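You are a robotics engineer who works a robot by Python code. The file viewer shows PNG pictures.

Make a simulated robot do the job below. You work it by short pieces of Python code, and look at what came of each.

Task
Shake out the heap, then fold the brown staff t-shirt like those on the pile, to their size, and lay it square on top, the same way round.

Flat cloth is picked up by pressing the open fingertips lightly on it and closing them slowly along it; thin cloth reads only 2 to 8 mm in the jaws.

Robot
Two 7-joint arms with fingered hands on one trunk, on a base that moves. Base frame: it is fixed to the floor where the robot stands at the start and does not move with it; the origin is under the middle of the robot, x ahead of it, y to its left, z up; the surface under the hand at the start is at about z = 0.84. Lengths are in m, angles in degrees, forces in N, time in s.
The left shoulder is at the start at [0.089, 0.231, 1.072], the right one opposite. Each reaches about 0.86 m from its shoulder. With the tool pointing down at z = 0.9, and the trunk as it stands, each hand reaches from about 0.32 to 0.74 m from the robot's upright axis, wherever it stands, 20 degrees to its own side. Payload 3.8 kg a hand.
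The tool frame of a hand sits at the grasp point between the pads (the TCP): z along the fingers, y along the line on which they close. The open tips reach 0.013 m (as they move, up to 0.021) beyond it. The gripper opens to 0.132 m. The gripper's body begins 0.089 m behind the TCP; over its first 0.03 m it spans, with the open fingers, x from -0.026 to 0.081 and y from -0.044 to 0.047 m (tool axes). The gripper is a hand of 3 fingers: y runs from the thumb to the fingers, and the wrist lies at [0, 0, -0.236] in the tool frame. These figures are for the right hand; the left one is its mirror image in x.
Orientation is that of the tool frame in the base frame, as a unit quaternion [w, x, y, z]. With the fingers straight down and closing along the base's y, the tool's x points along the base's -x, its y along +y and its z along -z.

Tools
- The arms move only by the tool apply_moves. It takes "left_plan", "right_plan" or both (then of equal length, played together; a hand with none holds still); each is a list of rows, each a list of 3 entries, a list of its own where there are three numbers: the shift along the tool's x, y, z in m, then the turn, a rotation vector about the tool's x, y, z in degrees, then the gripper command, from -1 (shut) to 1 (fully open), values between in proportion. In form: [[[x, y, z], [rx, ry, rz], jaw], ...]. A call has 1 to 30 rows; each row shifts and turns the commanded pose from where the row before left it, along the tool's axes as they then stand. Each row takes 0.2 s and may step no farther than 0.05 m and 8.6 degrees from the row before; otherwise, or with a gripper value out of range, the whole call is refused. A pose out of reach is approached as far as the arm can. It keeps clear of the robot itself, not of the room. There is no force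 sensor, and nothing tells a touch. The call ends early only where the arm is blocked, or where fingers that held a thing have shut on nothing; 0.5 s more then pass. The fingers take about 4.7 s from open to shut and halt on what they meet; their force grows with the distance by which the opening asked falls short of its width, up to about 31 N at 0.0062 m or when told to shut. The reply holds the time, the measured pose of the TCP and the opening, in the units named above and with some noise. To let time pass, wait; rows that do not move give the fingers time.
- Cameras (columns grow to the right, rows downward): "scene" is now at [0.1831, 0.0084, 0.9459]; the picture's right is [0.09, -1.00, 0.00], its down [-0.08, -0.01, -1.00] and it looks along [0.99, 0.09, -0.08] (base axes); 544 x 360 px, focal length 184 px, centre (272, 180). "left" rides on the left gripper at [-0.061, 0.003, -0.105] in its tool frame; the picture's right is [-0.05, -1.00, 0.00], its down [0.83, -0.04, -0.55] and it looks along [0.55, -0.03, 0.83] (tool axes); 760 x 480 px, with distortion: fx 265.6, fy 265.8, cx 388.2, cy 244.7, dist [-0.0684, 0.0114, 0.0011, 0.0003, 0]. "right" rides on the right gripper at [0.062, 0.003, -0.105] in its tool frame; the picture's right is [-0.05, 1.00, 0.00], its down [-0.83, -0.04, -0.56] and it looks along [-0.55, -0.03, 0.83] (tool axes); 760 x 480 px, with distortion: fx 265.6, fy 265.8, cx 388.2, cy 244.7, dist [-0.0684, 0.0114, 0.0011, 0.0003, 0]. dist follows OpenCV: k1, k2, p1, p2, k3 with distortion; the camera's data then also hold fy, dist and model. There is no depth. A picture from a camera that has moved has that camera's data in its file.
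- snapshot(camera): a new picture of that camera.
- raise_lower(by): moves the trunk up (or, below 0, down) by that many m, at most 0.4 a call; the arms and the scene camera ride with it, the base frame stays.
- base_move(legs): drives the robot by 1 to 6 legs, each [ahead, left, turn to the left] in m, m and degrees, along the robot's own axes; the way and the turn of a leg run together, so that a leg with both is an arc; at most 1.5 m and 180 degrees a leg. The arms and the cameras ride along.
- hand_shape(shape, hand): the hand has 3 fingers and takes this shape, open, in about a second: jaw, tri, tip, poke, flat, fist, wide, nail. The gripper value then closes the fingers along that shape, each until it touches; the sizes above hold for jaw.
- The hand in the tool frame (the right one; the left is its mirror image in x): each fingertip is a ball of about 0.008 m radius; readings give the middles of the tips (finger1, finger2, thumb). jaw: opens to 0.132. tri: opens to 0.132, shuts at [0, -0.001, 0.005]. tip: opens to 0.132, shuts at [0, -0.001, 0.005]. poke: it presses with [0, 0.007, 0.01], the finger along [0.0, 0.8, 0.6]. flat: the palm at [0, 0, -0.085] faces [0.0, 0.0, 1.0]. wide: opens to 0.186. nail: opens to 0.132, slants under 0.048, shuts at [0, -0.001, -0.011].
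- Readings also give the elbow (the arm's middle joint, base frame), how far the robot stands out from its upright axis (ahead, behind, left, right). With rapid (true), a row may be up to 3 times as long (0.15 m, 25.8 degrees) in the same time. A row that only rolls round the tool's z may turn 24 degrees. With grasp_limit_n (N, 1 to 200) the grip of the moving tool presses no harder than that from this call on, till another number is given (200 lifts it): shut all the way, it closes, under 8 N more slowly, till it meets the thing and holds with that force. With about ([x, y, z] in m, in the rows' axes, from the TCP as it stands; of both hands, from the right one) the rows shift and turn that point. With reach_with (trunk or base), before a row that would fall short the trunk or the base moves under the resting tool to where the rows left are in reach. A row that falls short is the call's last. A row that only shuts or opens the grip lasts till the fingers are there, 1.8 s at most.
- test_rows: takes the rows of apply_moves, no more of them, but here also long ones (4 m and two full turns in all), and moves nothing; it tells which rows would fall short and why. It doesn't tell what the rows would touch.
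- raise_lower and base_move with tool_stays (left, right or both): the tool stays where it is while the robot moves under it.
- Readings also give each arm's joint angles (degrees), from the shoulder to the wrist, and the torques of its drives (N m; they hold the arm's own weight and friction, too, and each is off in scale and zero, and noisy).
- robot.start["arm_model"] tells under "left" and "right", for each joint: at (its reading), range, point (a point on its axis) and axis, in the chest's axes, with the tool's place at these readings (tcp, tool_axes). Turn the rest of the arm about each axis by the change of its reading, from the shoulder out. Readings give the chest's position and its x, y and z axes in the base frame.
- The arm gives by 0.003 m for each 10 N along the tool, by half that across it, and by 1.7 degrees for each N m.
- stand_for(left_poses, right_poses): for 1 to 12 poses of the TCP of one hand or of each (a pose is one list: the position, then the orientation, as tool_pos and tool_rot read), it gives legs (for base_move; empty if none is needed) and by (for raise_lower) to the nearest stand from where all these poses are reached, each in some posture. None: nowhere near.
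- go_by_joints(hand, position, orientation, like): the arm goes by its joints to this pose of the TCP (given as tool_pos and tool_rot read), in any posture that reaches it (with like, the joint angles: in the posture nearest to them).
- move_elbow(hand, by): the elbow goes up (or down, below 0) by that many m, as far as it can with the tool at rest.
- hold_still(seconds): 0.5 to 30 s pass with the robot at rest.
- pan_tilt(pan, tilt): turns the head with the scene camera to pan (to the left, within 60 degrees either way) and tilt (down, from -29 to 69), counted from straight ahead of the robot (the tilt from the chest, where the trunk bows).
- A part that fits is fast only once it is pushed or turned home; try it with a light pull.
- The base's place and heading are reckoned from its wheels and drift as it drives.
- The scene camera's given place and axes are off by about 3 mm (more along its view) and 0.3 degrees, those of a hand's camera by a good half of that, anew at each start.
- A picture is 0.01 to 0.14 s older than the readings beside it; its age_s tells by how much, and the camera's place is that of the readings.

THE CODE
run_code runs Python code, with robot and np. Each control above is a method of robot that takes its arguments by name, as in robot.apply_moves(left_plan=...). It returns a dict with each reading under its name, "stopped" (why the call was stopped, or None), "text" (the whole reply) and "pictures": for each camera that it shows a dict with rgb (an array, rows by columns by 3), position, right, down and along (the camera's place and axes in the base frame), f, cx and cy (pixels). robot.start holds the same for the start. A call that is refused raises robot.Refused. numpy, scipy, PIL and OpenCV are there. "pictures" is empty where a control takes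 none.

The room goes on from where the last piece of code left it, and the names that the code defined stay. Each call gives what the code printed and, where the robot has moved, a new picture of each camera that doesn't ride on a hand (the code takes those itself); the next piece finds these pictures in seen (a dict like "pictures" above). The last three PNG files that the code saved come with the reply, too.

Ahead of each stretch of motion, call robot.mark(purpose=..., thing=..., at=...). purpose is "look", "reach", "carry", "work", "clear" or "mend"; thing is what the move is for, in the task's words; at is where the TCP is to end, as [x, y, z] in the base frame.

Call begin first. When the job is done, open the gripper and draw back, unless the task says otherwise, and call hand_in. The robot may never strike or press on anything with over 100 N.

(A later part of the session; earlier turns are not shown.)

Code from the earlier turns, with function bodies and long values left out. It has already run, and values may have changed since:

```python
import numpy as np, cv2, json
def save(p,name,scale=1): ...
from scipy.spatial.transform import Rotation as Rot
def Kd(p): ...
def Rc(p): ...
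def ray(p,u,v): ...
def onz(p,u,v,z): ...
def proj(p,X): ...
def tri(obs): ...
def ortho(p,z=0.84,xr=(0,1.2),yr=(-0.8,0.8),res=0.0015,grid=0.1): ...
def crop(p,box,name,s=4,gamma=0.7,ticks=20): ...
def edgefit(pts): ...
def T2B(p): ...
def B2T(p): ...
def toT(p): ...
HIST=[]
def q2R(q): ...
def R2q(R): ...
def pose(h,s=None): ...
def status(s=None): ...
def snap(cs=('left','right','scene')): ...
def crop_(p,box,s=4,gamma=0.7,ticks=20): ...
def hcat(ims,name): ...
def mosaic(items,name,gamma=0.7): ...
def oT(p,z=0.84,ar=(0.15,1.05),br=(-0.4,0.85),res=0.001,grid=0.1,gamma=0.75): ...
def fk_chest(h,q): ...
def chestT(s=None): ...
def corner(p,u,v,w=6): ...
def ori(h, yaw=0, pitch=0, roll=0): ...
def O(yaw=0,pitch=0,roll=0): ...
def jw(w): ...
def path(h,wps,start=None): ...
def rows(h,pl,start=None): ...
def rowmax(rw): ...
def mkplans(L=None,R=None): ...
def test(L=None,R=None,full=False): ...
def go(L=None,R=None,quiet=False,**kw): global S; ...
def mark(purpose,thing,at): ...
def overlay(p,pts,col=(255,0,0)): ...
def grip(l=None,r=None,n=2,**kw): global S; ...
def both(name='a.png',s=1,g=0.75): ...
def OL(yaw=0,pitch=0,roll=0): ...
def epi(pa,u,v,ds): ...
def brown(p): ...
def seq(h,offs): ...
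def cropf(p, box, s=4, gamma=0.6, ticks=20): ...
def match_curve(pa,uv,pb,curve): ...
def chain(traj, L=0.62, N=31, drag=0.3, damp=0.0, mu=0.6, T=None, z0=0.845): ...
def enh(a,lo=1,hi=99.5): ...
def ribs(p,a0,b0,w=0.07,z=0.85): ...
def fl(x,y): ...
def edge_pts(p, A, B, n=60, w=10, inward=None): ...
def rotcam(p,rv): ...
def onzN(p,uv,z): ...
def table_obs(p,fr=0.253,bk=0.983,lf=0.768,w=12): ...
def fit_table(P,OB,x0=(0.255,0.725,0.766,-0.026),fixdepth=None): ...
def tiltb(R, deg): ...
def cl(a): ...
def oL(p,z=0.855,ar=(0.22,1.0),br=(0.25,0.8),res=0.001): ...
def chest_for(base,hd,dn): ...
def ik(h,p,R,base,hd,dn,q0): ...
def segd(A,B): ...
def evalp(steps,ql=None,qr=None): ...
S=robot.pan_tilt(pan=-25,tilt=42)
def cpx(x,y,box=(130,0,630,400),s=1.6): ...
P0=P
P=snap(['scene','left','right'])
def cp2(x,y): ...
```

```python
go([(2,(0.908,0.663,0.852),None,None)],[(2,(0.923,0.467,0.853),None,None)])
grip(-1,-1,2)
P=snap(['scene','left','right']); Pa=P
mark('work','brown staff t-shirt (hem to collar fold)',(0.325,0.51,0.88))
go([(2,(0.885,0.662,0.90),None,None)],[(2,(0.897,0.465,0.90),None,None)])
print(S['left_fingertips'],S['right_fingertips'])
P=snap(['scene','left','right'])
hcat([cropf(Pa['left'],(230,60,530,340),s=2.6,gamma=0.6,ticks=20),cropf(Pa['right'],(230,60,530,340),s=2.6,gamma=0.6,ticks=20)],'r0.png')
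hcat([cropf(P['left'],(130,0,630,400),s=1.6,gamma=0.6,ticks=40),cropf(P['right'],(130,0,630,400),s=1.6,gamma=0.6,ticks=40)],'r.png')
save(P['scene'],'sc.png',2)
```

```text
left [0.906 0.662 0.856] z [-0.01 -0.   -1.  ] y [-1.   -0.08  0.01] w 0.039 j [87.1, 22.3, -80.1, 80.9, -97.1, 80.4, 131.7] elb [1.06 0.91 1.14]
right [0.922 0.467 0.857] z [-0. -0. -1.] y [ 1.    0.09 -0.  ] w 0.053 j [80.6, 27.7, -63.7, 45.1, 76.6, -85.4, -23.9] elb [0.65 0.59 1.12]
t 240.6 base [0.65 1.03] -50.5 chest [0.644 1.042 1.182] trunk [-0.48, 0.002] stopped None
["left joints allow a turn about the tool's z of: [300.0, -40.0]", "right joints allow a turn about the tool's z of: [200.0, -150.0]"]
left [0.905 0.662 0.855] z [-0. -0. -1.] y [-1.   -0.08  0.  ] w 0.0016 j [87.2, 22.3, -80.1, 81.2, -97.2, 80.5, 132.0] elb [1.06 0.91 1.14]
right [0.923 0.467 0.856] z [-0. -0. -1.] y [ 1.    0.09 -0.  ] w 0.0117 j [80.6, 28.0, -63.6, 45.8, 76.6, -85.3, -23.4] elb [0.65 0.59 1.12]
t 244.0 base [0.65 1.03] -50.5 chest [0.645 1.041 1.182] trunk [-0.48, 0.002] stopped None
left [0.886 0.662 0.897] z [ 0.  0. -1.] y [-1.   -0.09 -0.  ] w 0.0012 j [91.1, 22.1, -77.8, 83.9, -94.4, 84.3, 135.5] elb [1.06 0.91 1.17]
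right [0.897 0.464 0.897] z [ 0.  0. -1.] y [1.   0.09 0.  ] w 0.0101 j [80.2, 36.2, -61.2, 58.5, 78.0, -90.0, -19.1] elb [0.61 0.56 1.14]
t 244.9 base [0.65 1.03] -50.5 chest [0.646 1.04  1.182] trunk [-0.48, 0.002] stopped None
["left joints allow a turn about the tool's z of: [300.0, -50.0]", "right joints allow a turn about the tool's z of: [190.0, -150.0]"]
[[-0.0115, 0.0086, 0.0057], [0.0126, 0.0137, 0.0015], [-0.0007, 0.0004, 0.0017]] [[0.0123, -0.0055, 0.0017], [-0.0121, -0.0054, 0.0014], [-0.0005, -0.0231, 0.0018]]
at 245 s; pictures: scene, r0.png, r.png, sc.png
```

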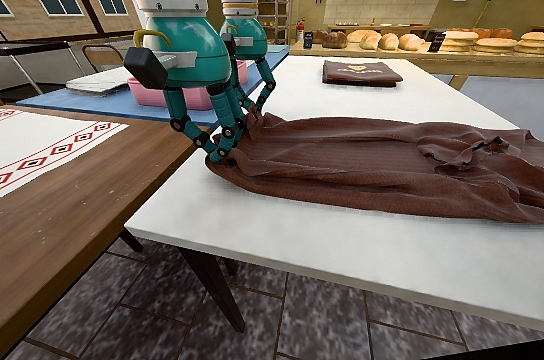

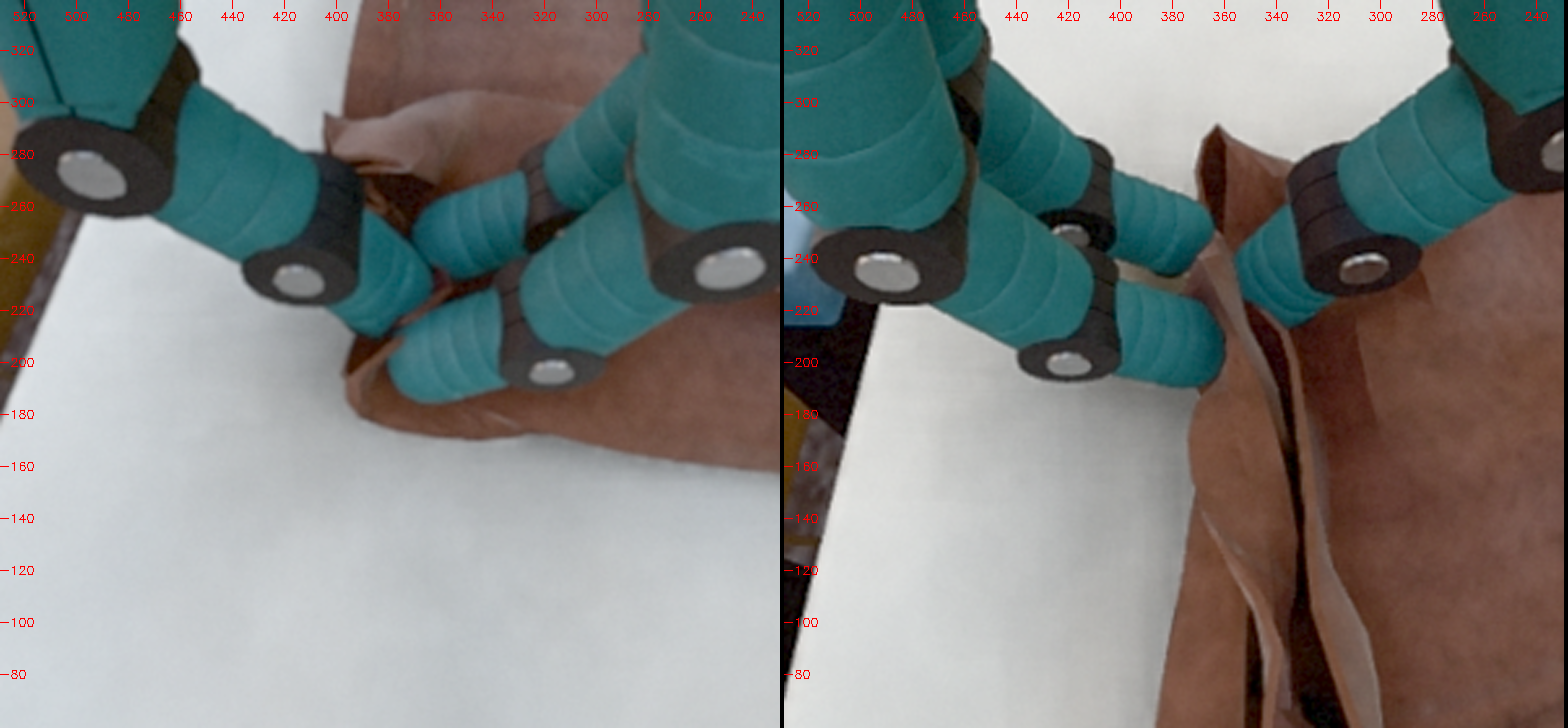

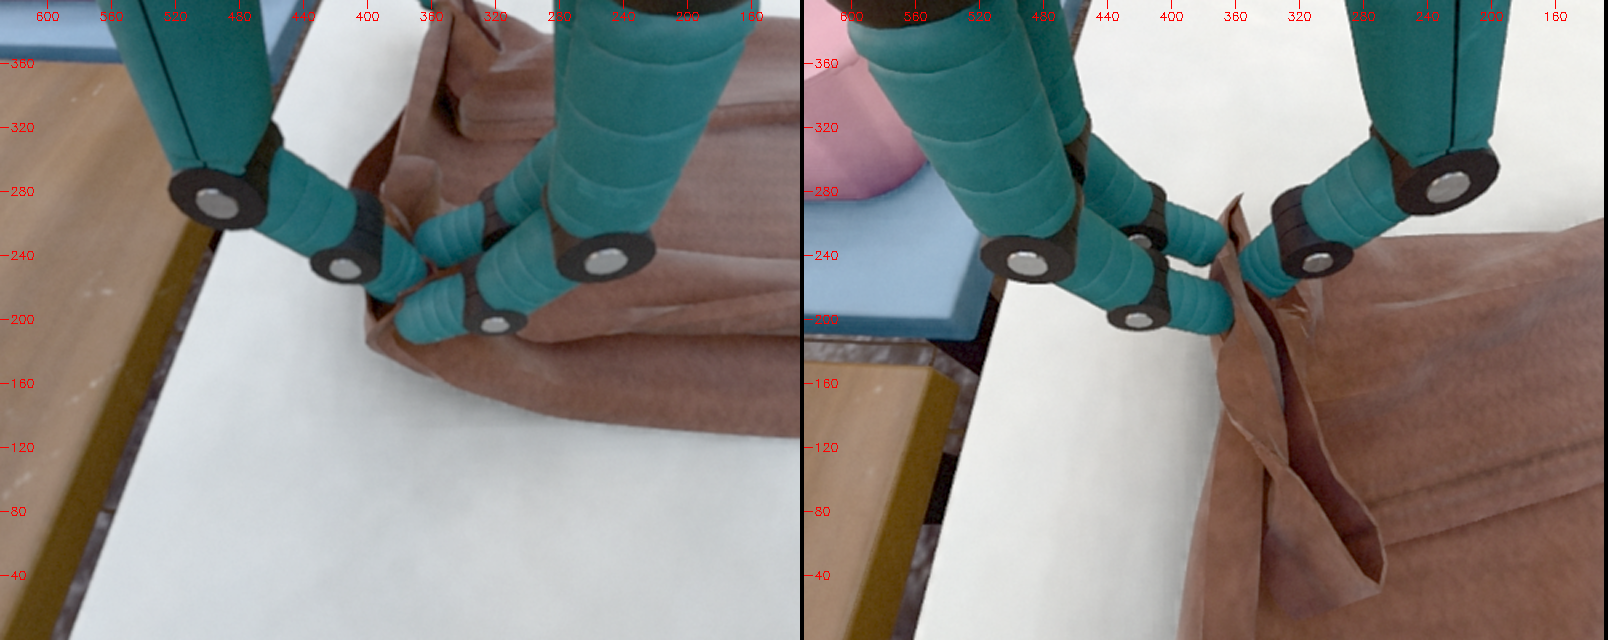

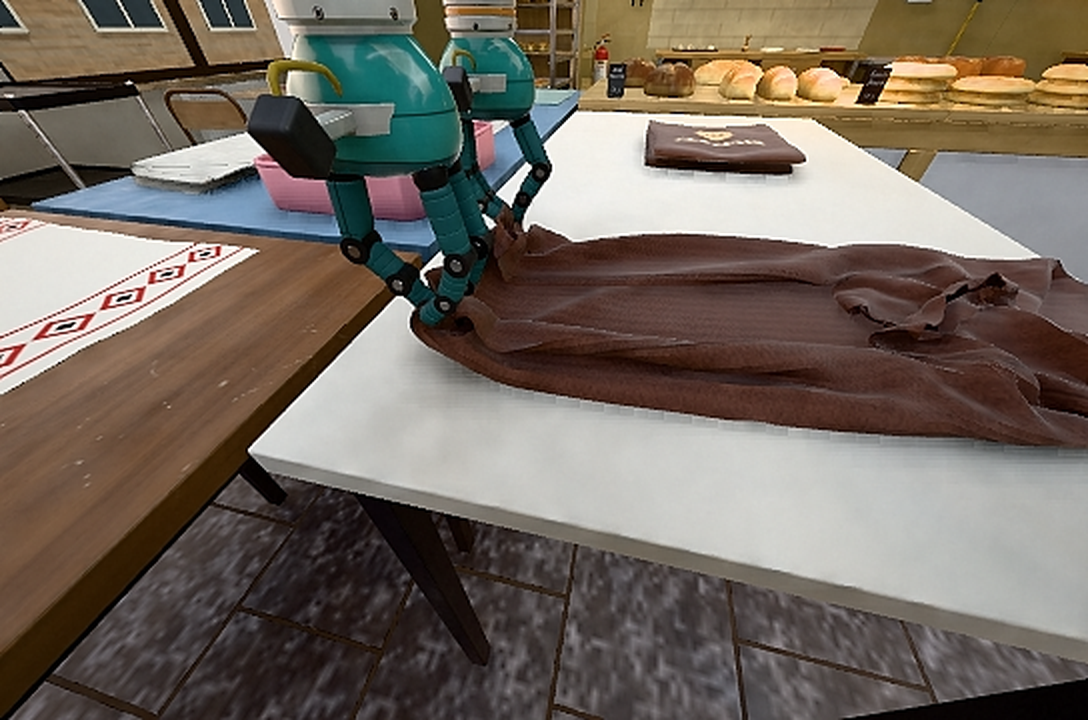

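```python
b0=(0.65,1.03); hd=-50.5
for b1,hd1,tb in (((0.35,1.02),-50.5,12),((0.33,1.02),-52,15)):
    Rl=OL(-88); Rr=O(-88)
    st=[('mid',b0,hd,0,(0.76,0.65,1.0),Rl,(0.775,0.452,1.0),tiltb(Rr,tb/2)),
        ('apex',b0,hd,0,(0.615,0.637,1.13),Rl,(0.637,0.438,1.13),tiltb(Rr,tb)),
        ('apex2',b1,hd1,0,(0.615,0.637,1.13),Rl,(0.637,0.438,1.13),tiltb(Rr,tb)),
        ('mid2',b1,hd1,0,(0.47,0.625,1.02),OL(-90),(0.485,0.425,1.02),tiltb(O(-90),tb/2)),
        ('down',b1,hd1,0,(0.335,0.612,0.885),Rot.from_rotvec([0,-0.35,0]).as_matrix()@OL(-90),(0.345,0.413,0.885),Rot.from_rotvec([0,-0.35,0]).as_matrix()@O(-90)),
        ('pinch2',b1,hd1,0,(0.33,0.612,0.855),OL(-90),(0.33,0.395,0.855),O(-90)),
        ]
    evalp(st); print()
print(Rot.from_rotvec([0,-0.35,0]).as_matrix()@O(-90))
L=[(5,(0.76,0.65,1.0),OL(-87),None),(5,(0.615,0.637,1.13),OL(-88),None)]
Rw=[(5,(0.775,0.452,1.0),tiltb(O(-87),7),None),(5,(0.637,0.438,1.13),tiltb(O(-88),14),None)]
t=test(L,Rw)
```

```text
mid      L [113  11 -81  78 -76  83 141] e0/0 | R [ 89  64 -72  89  91 -89  -8] e0/0 | gap 0.17 elbz 1.27 1.23
apex     L [138  -8 -80  46 -54  91 135] e0/0 | R [106  89 -79 102  99 -95 -17] e0/0 | gap 0.13 elbz 1.34 1.31
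apex2    L [126  29 -93  69 -56  87 115] e0/0 | R [115  32 -89  40 100 -94 -22] e0/0 | gap 0.13 elbz 1.36 1.31
mid2     L [125  11 -96  73 -58  74 130] e0/0 | R [103  63 -91  82 101 -82 -11] e0/0 | gap 0.16 elbz 1.32 1.28
down     L [113 -20 -90  54 -88  82 146] e16/7 | R [ 74  89 -87  97 109 -48 -34] e0/0 | gap 0.20 elbz 1.20 1.23
pinch2   L [105 -19 -90  47 -81  74 137] e0/0 | R [ 78  77 -89  87  97 -66 -25] e0/0 | gap 0.19 elbz 1.17 1.21

mid      L [113  11 -81  78 -76  83 141] e0/0 | R [ 89  64 -72  90  89 -89  -7] e0/0 | gap 0.16 elbz 1.27 1.23
apex     L [138  -8 -80  46 -54  91 135] e0/0 | R [105  90 -79 105  97 -94 -15] e0/0 | gap 0.13 elbz 1.34 1.31
apex2    L [125  33 -94  70 -57  88 114] e0/0 | R [115  23 -87  27  95 -94 -27] e0/0 | gap 0.11 elbz 1.36 1.30
mid2     L [123  15 -96  75 -59  74 129] e0/0 | R [103  57 -90  78  99 -82 -11] e0/0 | gap 0.16 elbz 1.33 1.28
down     L [111 -20 -90  51 -89  86 144] e9/4 | R [ 74  84 -84  95 107 -50 -32] e0/0 | gap 0.19 elbz 1.19 1.22
pinch2   L [104 -14 -90  53 -83  74 139] e0/0 | R [ 79  72 -88  83  96 -68 -25] e0/0 | gap 0.19 elbz 1.17 1.20

[[-0.     0.939  0.343]
 [ 1.     0.     0.   ]
 [-0.     0.343 -0.939]]
left 10 (np.float64(0.0416), np.float64(0.4))
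right 10 (np.float64(0.0405), np.float64(1.5))
every row is in reach
left fingertips at the last pose, as now bent (base frame): [[0.795, 0.395, 1.125], [0.783, 0.374, 1.128], [0.799, 0.382, 1.128]]
right fingertips at the last pose, as now bent (base frame): [[0.748, 0.2, 1.125], [0.742, 0.178, 1.131], [0.729, 0.195, 1.128]]
at 245 s; pictures: scene
```

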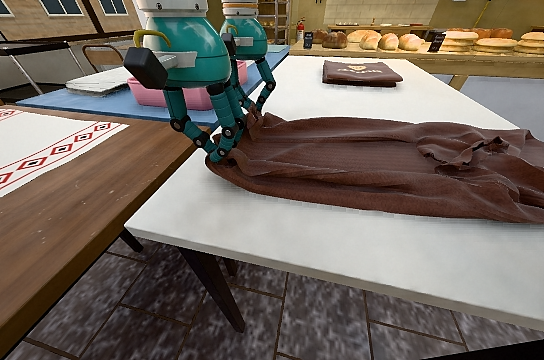

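```python
def pa(R,deg): return Rot.from_rotvec([0,-np.radians(deg),0]).as_matrix()@R   # fingers toward +a
for b1,hd1 in (((0.30,1.015),-52),((0.28,1.01),-50)):
    st=[('mid',b0,hd,0,(0.76,0.65,1.0),OL(-87),(0.775,0.452,1.0),pa(O(-87),6)),
        ('apex',b0,hd,0,(0.62,0.637,1.125),OL(-88),(0.64,0.438,1.125),pa(O(-88),14)),
        ('past',b0,hd,0,(0.585,0.634,1.115),OL(-88),(0.605,0.435,1.115),pa(O(-88),18)),
        ('past2',b1,hd1,0,(0.585,0.634,1.115),OL(-88),(0.605,0.435,1.115),pa(O(-88),18)),
        ('mid2',b1,hd1,0,(0.46,0.625,1.01),pa(OL(-90),10),(0.475,0.425,1.01),pa(O(-90),20)),
        ('down',b1,hd1,0,(0.335,0.612,0.885),pa(OL(-90),18),(0.345,0.413,0.885),pa(O(-90),20)),
        ('pinch2',b1,hd1,0,(0.33,0.612,0.855),OL(-90),(0.33,0.395,0.855),O(-90)),
        ]
    evalp(st); print()
L=[(4,(0.76,0.65,1.0),OL(-87),None),(5,(0.625,0.637,1.122),OL(-88),None),(1,(0.59,0.634,1.118),None,None)]
Rw=[(4,(0.775,0.452,1.0),pa(O(-87),6),None),(5,(0.645,0.438,1.122),pa(O(-88),15),None),(1,(0.61,0.435,1.118),pa(O(-88),18),None)]
t=test(L,Rw)
```

```text
mid      L [113  11 -82  78 -76  83 142] e0/0 | R [ 84  66 -66  87  95 -87 -14] e0/0 | gap 0.19 elbz 1.27 1.22
apex     L [137  -7 -80  48 -55  91 136] e0/0 | R [ 90  93 -64  95 112 -89 -27] e0/0 | gap 0.19 elbz 1.34 1.28
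past     L [142 -14 -84  39 -48  90 133] e0/0 | R [ 87 101 -66  98 117 -83 -33] e0/0 | gap 0.19 elbz 1.33 1.29
past2    L [126  33 -97  73 -56  84 114] e0/0 | R [107  39 -76  45 106 -84 -24] e0/0 | gap 0.20 elbz 1.36 1.28
mid2     L [ 127   13 -101   76  -63   75  133] e0/0 | R [ 90  65 -75  83 103 -69 -16] e0/0 | gap 0.20 elbz 1.33 1.24
down     L [ 116  -19 -100   50  -75   81  141] e0/0 | R [ 70  79 -76  94 101 -54 -26] e0/0 | gap 0.18 elbz 1.21 1.20
pinch2   L [107  -8 -96  60 -77  69 139] e0/0 | R [ 77  68 -83  81  94 -71 -22] e0/0 | gap 0.19 elbz 1.19 1.19

mid      L [113  11 -82  78 -76  83 142] e0/0 | R [ 84  66 -66  87  95 -87 -14] e0/0 | gap 0.19 elbz 1.27 1.22
apex     L [137  -7 -80  48 -55  91 136] e0/0 | R [ 90  93 -64  95 112 -89 -27] e0/0 | gap 0.19 elbz 1.34 1.28
past     L [142 -14 -84  39 -48  90 133] e0/0 | R [ 87 101 -66  98 117 -83 -33] e0/0 | gap 0.19 elbz 1.33 1.29
past2    L [125  32 -97  70 -56  85 110] e0/0 | R [107  38 -76  43 106 -84 -23] e0/0 | gap 0.20 elbz 1.36 1.28
mid2     L [ 126   14 -100   77  -64   75  131] e0/0 | R [ 90  65 -76  84 102 -69 -14] e0/0 | gap 0.20 elbz 1.33 1.24
down     L [ 117  -17 -100   54  -76   80  141] e0/0 | R [ 71  80 -77  96 100 -53 -23] e0/0 | gap 0.18 elbz 1.22 1.20
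pinch2   L [107  -7 -96  62 -77  68 137] e0/0 | R [ 77  68 -83  83  94 -71 -20] e0/0 | gap 0.20 elbz 1.19 1.19

left 10 (np.float64(0.0425), np.float64(0.5))
right 10 (np.float64(0.0416), np.float64(3.0))
every row is in reach
left fingertips at the last pose, as now bent (base frame): [[0.77, 0.401, 1.113], [0.758, 0.38, 1.117], [0.774, 0.387, 1.116]]
right fingertips at the last pose, as now bent (base frame): [[0.723, 0.207, 1.114], [0.716, 0.184, 1.115], [0.704, 0.201, 1.109]]
at 245 s; pictures: scene
```

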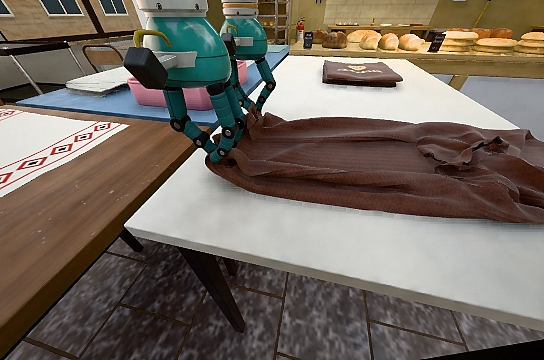

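```python
go(L,Rw)
P=snap(['scene','left','right'])
hcat([cropf(P['left'],(0,0,760,480),s=1.1,gamma=0.6,ticks=40),cropf(P['right'],(0,0,760,480),s=1.1,gamma=0.6,ticks=40)],'r.png')
save(P['scene'],'sc.png',2)
hcat([oL(P['scene']),oL(P['left']),oL(P['right'])],'o.png')
```

```text
left [0.59  0.635 1.119] z [-0.  0. -1.] y [-1.   -0.04  0.  ] w 0.0012 j [132.3, -15.7, -62.6, 40.4, -73.2, 98.4, 139.5] elb [0.79 0.86 1.3 ]
right [0.61  0.436 1.118] z [ 0.3   0.   -0.95] y [0.95 0.03 0.3 ] w 0.0101 j [61.4, 97.3, -34.4, 97.5, 112.2, -89.7, -29.9] elb [0.3  0.6  1.26]
t 248.2 base [0.65 1.03] -50.5 chest [0.645 1.041 1.182] trunk [-0.48, 0.002] stopped None
["left joints allow a turn about the tool's z of: [310.0, -30.0]", "right joints allow a turn about the tool's z of: [200.0, -140.0]"]
at 249 s; pictures: scene, r.png, sc.png, o.png
```

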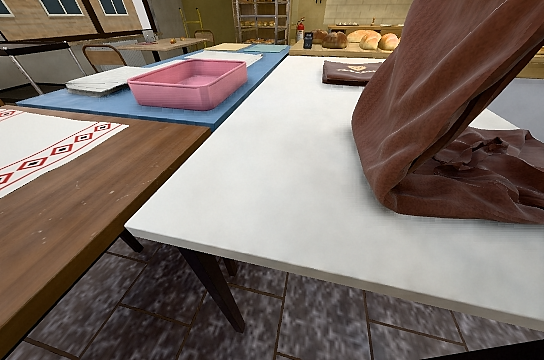

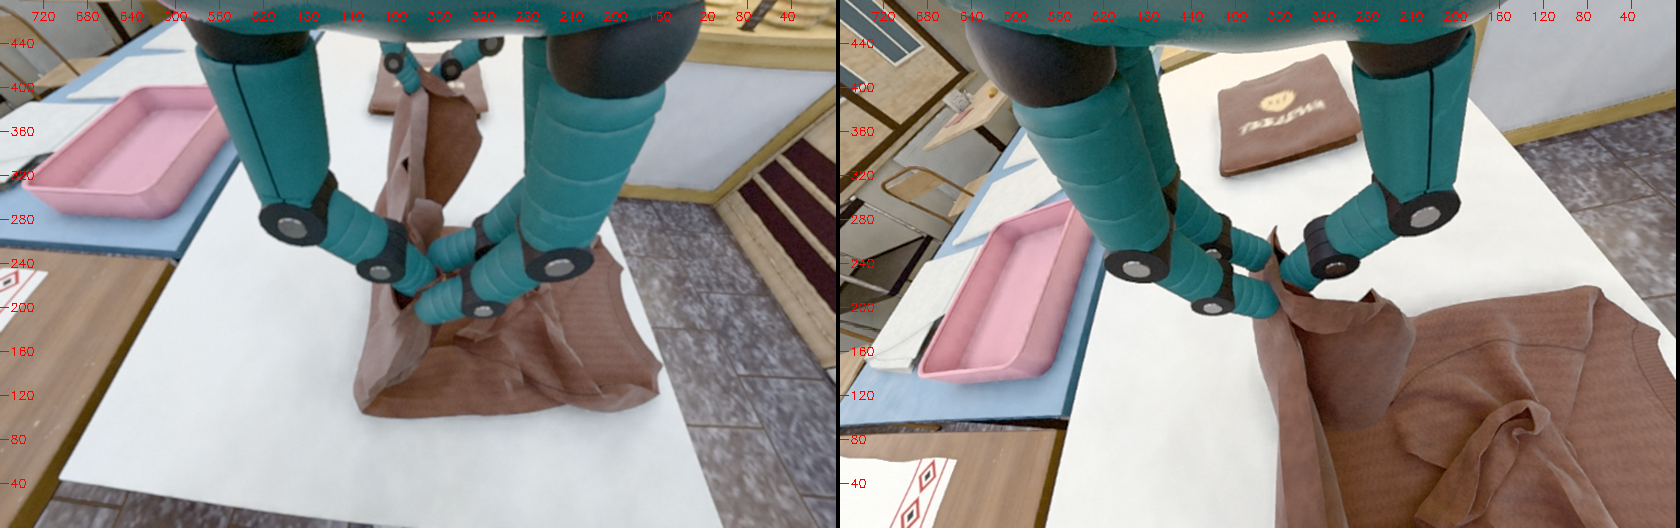

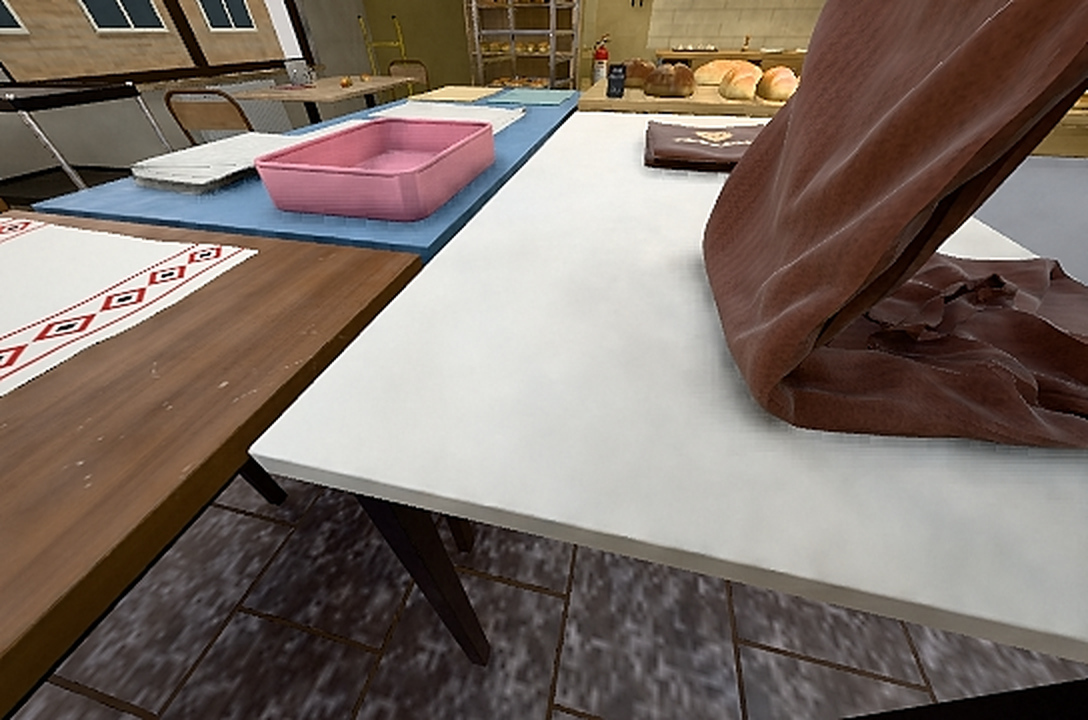

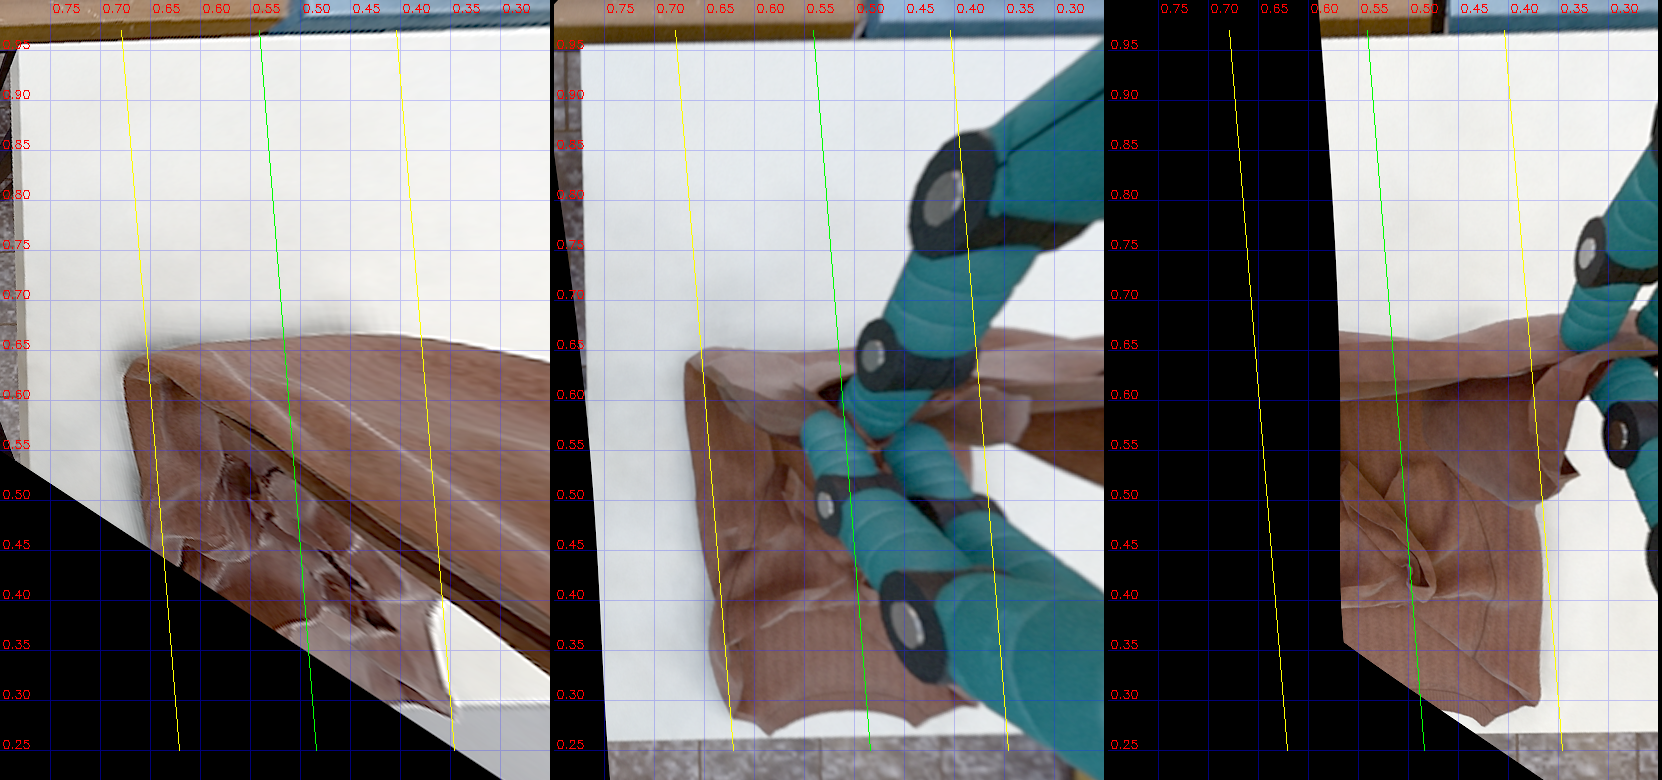

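```python
hcat([cropf(P['left'],(280,240,460,450),s=4.5,gamma=0.55,ticks=20),cropf(P['right'],(200,0,400,290),s=3.3,gamma=0.55,ticks=20)],'r.png')
```

```text
at 249 s; pictures: r.png
```

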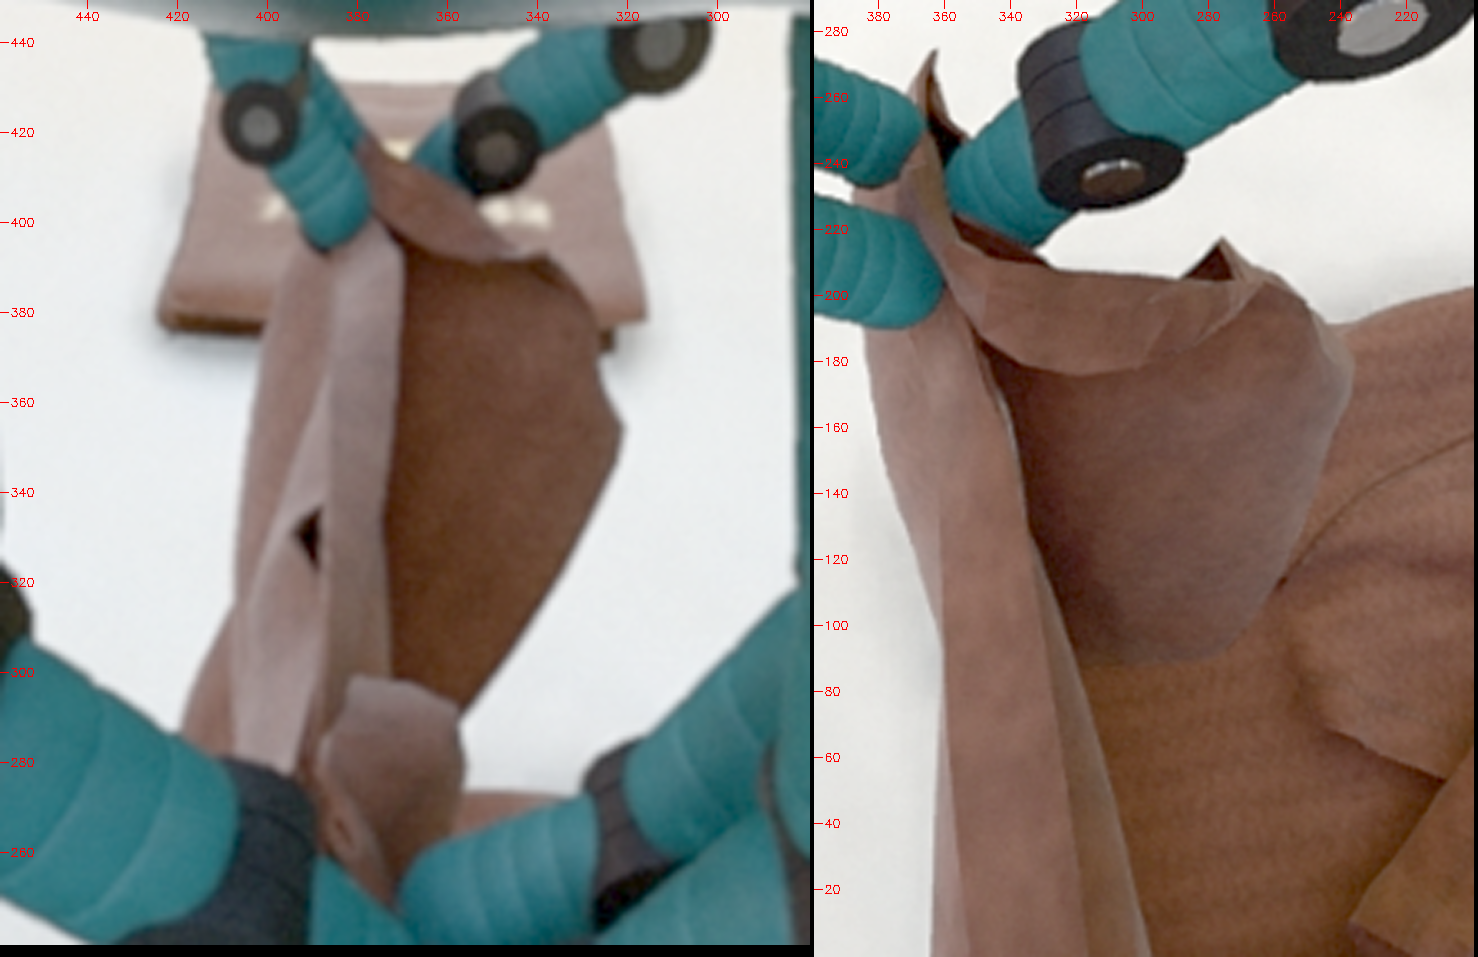

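```python
S=robot.base_move(legs=[[-0.214,-0.285,0]],tool_stays='both')
status(); print(S['text'][:300])
P=snap(['scene','left','right'])
hcat([cropf(P['left'],(0,0,760,480),s=1.1,gamma=0.6,ticks=40),cropf(P['right'],(0,0,760,480),s=1.1,gamma=0.6,ticks=40)],'r.png')
save(P['scene'],'sc.png',2)
hcat([oL(P['scene']),oL(P['left']),oL(P['right'])],'o.png')
```

```text
left [0.586 0.631 1.118] z [-0.  0. -1.] y [-1.   -0.04  0.  ] w 0.0012 j [113.0, 22.3, -67.6, 73.4, -76.0, 100.2, 130.2] elb [0.74 0.88 1.29]
right [0.606 0.433 1.118] z [ 0.31 -0.   -0.95] y [0.95 0.03 0.3 ] w 0.0101 j [90.1, 52.4, -48.1, 70.9, 89.4, -96.0, -14.1] elb [0.27 0.53 1.23]
t 258.1 base [0.379 1.015] -50.6 chest [0.37  1.025 1.182] trunk [-0.479, 0.002] stopped stopped in leg 1: the robot was blocked (the scanner: something stands in the base's way); the commanded pose is now the measured one
t: 258.1
left_tool_pos: [0.7704, 0.3862, 1.1184]
left_tool_rot: [0.0, -0.586, 0.81, 0.002]
left_width: 0.0012
left_shape: jaw
left_fingertips: [[-0.0115, 0.0086, 0.0057], [0.0126, 0.0137, 0.0015], [-0.0007, 0.0004, 0.0017]]
left_joint angles: [113.0, 22.3, -67.6, 73.4, -76.0, 100.2, 130.2]
left_join
at 258 s; pictures: scene, r.png, sc.png, o.png
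```

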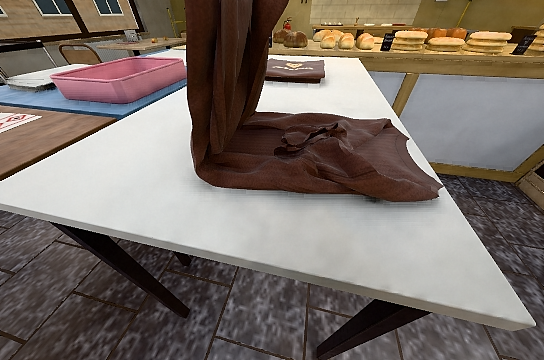

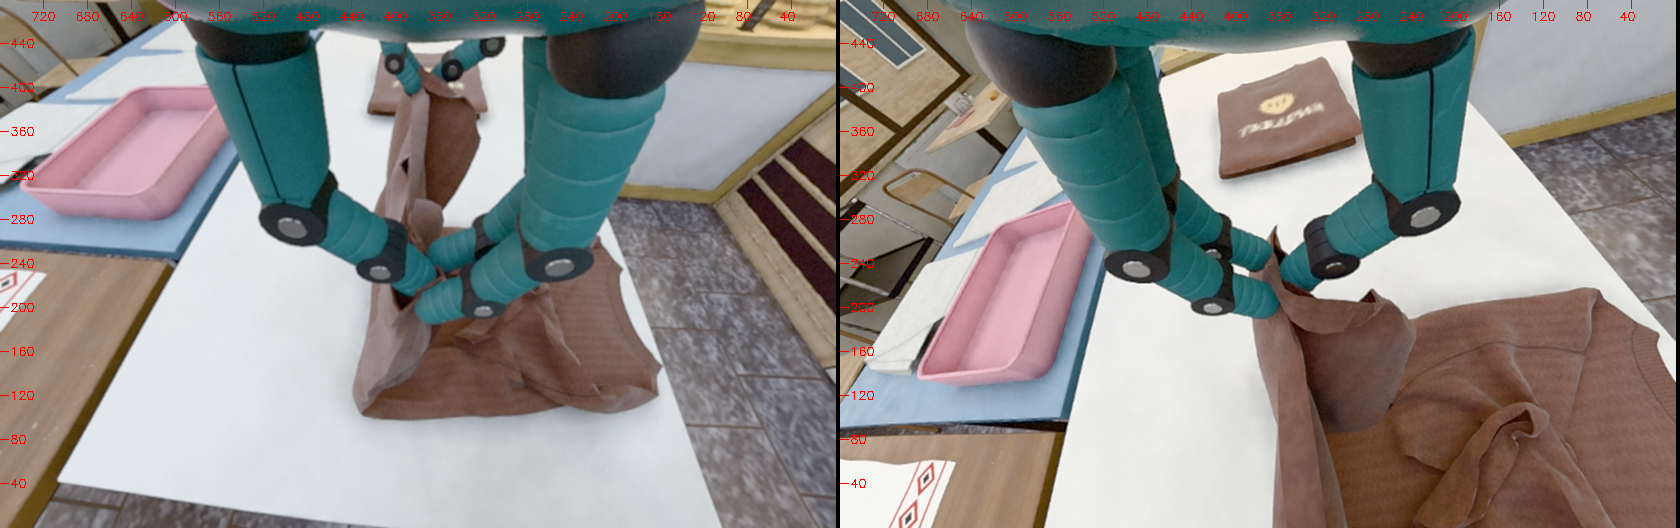

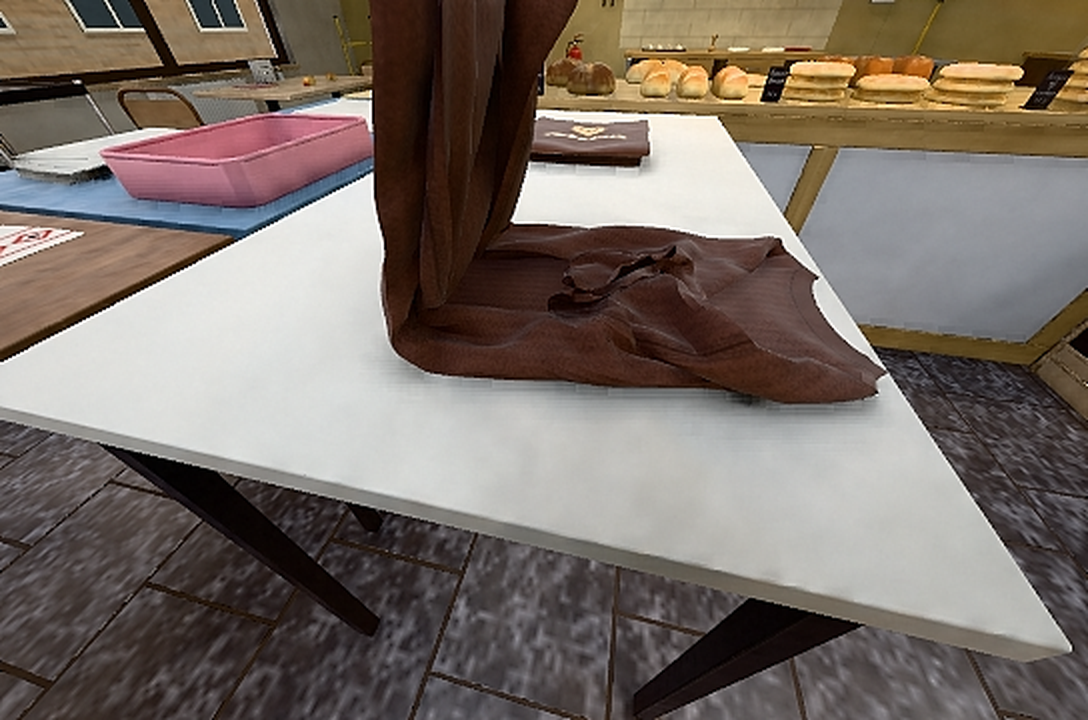

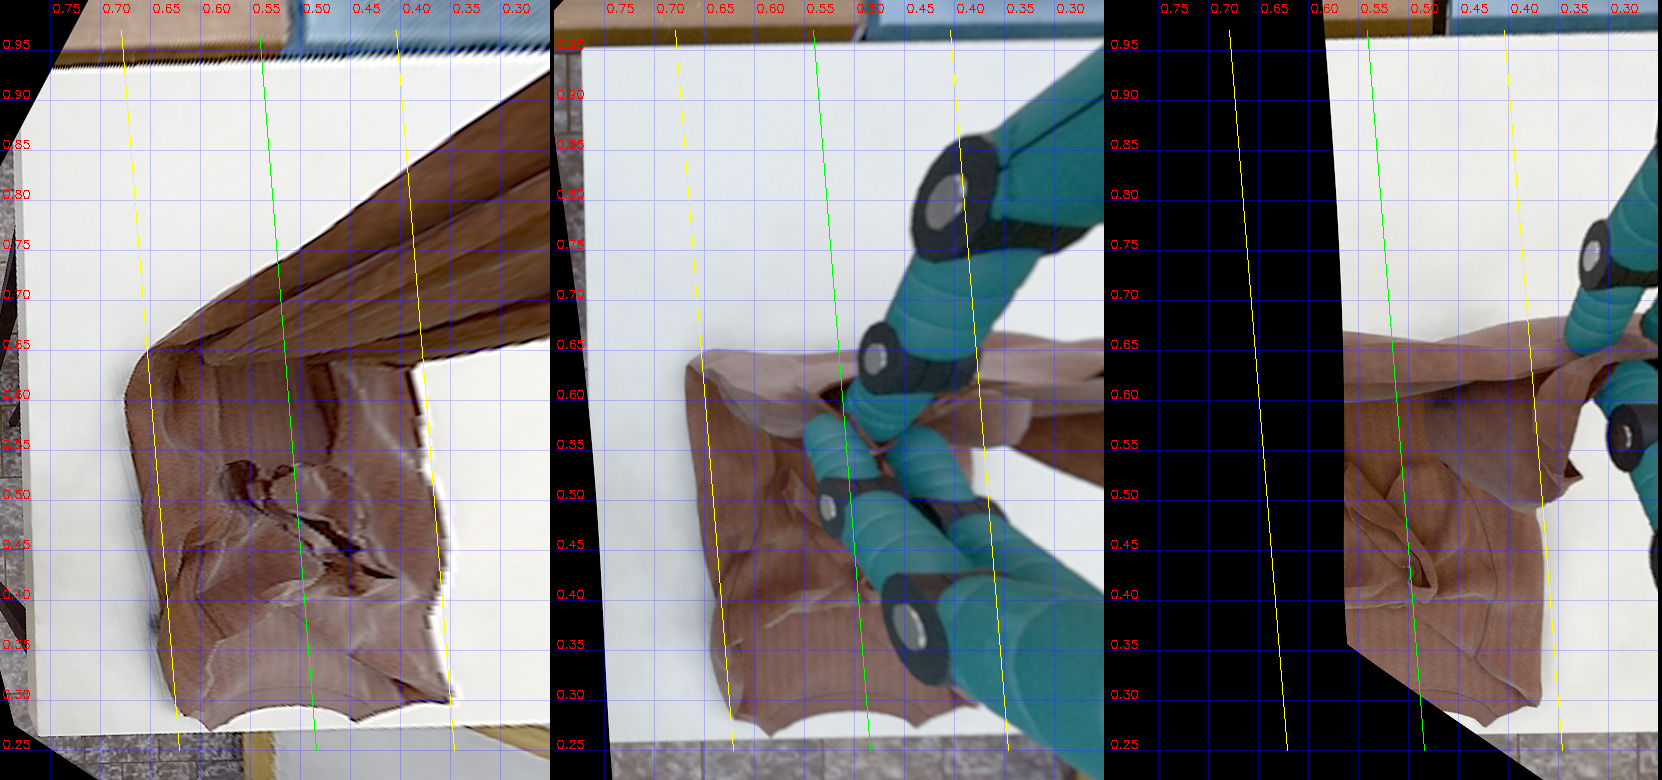

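```python
b1=(0.379,1.015); hd1=-50.6
for pl in (0,-10,-20):
    st=[('now',b1,hd1,0,(0.586,0.631,1.118),OL(-88),(0.606,0.433,1.118),pa(O(-88),18)),
        ('mid2',b1,hd1,0,(0.46,0.625,1.02),pa(OL(-90),pl/2),(0.475,0.435,1.02),pa(O(-100),20)),
        ('down',b1,hd1,0,(0.325,0.612,0.885),pa(OL(-90),pl),(0.335,0.413,0.885),pa(O(-105),20)),
        ('pinch2',b1,hd1,0,(0.33,0.612,0.855),OL(-90),(0.33,0.395,0.855),O(-90)),
        ]
    evalp(st); print()
    L=[(4,(0.46,0.625,1.02),pa(OL(-90),pl/2),None),(5,(0.325,0.612,0.885),pa(OL(-90),pl),None)]
    Rw=[(4,(0.475,0.435,1.02),pa(O(-100),20),None),(5,(0.335,0.413,0.885),pa(O(-105),20),None)]
    t=test(L,Rw)
p=P['scene']
for n,(u,v),z in [('legbot',(322,359),0.0),('legtop',(400,303),0.81),('corner',(536,325),0.84),('leg2bot',(185,316),0)]:
    print(n,np.round(onz(p,u,v,z),3))
p=HIST[59]['right'] if False else None
for i in range(len(HIST)-12,len(HIST)):
    if 'right' in HIST[i]: print(i,np.round(HIST[i]['right']['position'],3))
```

```text
now      L [122  24 -83  72 -64  90 125] e0/0 | R [ 96  55 -60  69  98 -89 -16] e0/0 | gap 0.20 elbz 1.34 1.25
mid2     L [123   8 -90  72 -62  77 135] e0/0 | R [ 78  80 -62  97 102 -73  -5] e0/0 | gap 0.19 elbz 1.31 1.23
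down     L [113 -20 -90  50 -75  72 140] e3/1 | R [ 55  93 -66 100 107 -51 -22] e0/0 | gap 0.20 elbz 1.20 1.22
pinch2   L [107 -20 -90  51 -81  71 141] e5/2 | R [ 66  81 -74  91  92 -70 -26] e0/0 | gap 0.20 elbz 1.17 1.19

left 9 (np.float64(0.0409), np.float64(0.6))
right 9 (np.float64(0.0418), np.float64(3.0))
every row is in reach
left fingertips at the last pose, as now bent (base frame): [[0.516, 0.473, 0.88], [0.503, 0.452, 0.883], [0.519, 0.459, 0.883]]
right fingertips at the last pose, as now bent (base frame): [[0.463, 0.281, 0.882], [0.45, 0.262, 0.879], [0.443, 0.282, 0.875]]
now      L [122  24 -83  72 -64  90 125] e0/0 | R [ 96  55 -60  69  98 -89 -16] e0/0 | gap 0.20 elbz 1.34 1.25
mid2     L [121  10 -89  74 -62  75 134] e0/0 | R [ 78  80 -62  97 102 -73  -5] e0/0 | gap 0.19 elbz 1.31 1.23
down     L [112 -15 -93  54 -66  64 136] e0/0 | R [ 55  93 -66 100 107 -51 -22] e0/0 | gap 0.20 elbz 1.20 1.22
pinch2   L [107 -20 -90  51 -81  71 141] e5/2 | R [ 66  81 -74  91  92 -70 -26] e0/0 | gap 0.20 elbz 1.17 1.19

left 9 (np.float64(0.0409), np.float64(1.3))
right 9 (np.float64(0.0418), np.float64(3.0))
every row is in reach
left fingertips at the last pose, as now bent (base frame): [[0.515, 0.473, 0.882], [0.503, 0.452, 0.885], [0.519, 0.459, 0.883]]
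right fingertips at the last pose, as now bent (base frame): [[0.463, 0.281, 0.882], [0.45, 0.262, 0.879], [0.443, 0.282, 0.875]]
now      L [122  24 -83  72 -64  90 125] e0/0 | R [ 96  55 -60  69  98 -89 -16] e0/0 | gap 0.20 elbz 1.34 1.25
mid2     L [118  13 -87  75 -60  73 132] e0/0 | R [ 78  80 -62  97 102 -73  -5] e0/0 | gap 0.19 elbz 1.30 1.23
down     L [107  -9 -92  59 -63  58 132] e0/0 | R [ 55  93 -66 100 107 -51 -22] e0/0 | gap 0.20 elbz 1.19 1.22
pinch2   L [107 -20 -90  51 -81  71 141] e5/2 | R [ 66  81 -74  91  92 -70 -26] e0/0 | gap 0.20 elbz 1.17 1.19

left 9 (np.float64(0.0409), np.float64(2.5))
right 9 (np.float64(0.0418), np.float64(3.0))
every row is in reach
left fingertips at the last pose, as now bent (base frame): [[0.515, 0.473, 0.883], [0.503, 0.452, 0.888], [0.518, 0.459, 0.883]]
right fingertips at the last pose, as now bent (base frame): [[0.463, 0.281, 0.882], [0.45, 0.262, 0.879], [0.443, 0.282, 0.875]]
legbot [0.289 0.731 0.   ]
legtop [0.347 0.755 0.81 ]
corner [0.249 0.755 0.84 ]
leg2bot [0.916 0.742 0.   ]
58 [0.396 0.72  1.12 ]
59 [0.396 0.72  1.12 ]
60 [0.352 0.563 1.05 ]
61 [0.361 0.502 0.999]
62 [0.337 0.495 1.05 ]
63 [0.771 0.437 1.05 ]
64 [0.912 0.531 1.03 ]
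65 [0.92  0.528 0.986]
66 [0.923 0.53  0.96 ]
67 [0.896 0.526 1.002]
68 [0.58  0.498 1.218]
69 [0.576 0.496 1.218]
at 258 s; pictures: scene
```

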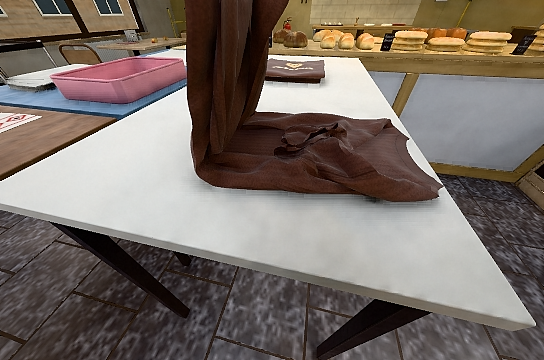

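```python
L=[(2,(0.505,0.627,1.085),OL(-89),None),(3,(0.41,0.622,1.01),OL(-90),None),(2,(0.36,0.618,0.945),OL(-90),None)]
Rw=[(2,(0.522,0.434,1.085),pa(O(-96),19),None),(3,(0.425,0.434,1.01),pa(O(-105),20),None),(2,(0.372,0.428,0.945),pa(O(-108),20),None)]
t=test(L,Rw)
if 'every row is in reach' in t: go(L,Rw)
P=snap(['scene','left','right'])
hcat([cropf(P['left'],(0,0,760,480),s=1.1,gamma=0.6,ticks=40),cropf(P['right'],(0,0,760,480),s=1.1,gamma=0.6,ticks=40)],'r.png')
save(P['scene'],'sc.png',2)
hcat([oL(P['scene']),oL(P['left']),oL(P['right'])],'o.png')
```

```text
left 7 (np.float64(0.0454), np.float64(0.6))
right 7 (np.float64(0.0468), np.float64(4.0))
every row is in reach
left fingertips at the last pose, as now bent (base frame): [[0.55, 0.466, 0.94], [0.537, 0.445, 0.943], [0.554, 0.452, 0.943]]
right fingertips at the last pose, as now bent (base frame): [[0.504, 0.282, 0.942], [0.49, 0.263, 0.939], [0.484, 0.284, 0.935]]
left [0.361 0.617 0.945] z [-0. -0. -1.] y [-1. -0.  0.] w 0.0012 j [110.1, -11.9, -77.8, 59.3, -83.7, 83.5, 143.3] elb [0.58 0.82 1.21]
right [0.373 0.428 0.945] z [ 0.34  0.   -0.94] y [ 0.9  -0.31  0.32] w 0.0101 j [43.7, 88.4, -38.5, 104.0, 99.1, -67.4, -7.7] elb [0.03 0.57 1.19]
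t 260.6 base [0.379 1.015] -50.6 chest [0.37  1.026 1.182] trunk [-0.479, 0.002] stopped None
["left joints allow a turn about the tool's z of: [310.0, -30.0]", "right joints allow a turn about the tool's z of: [180.0, -160.0]"]
at 261 s; pictures: scene, r.png, sc.png, o.png
```

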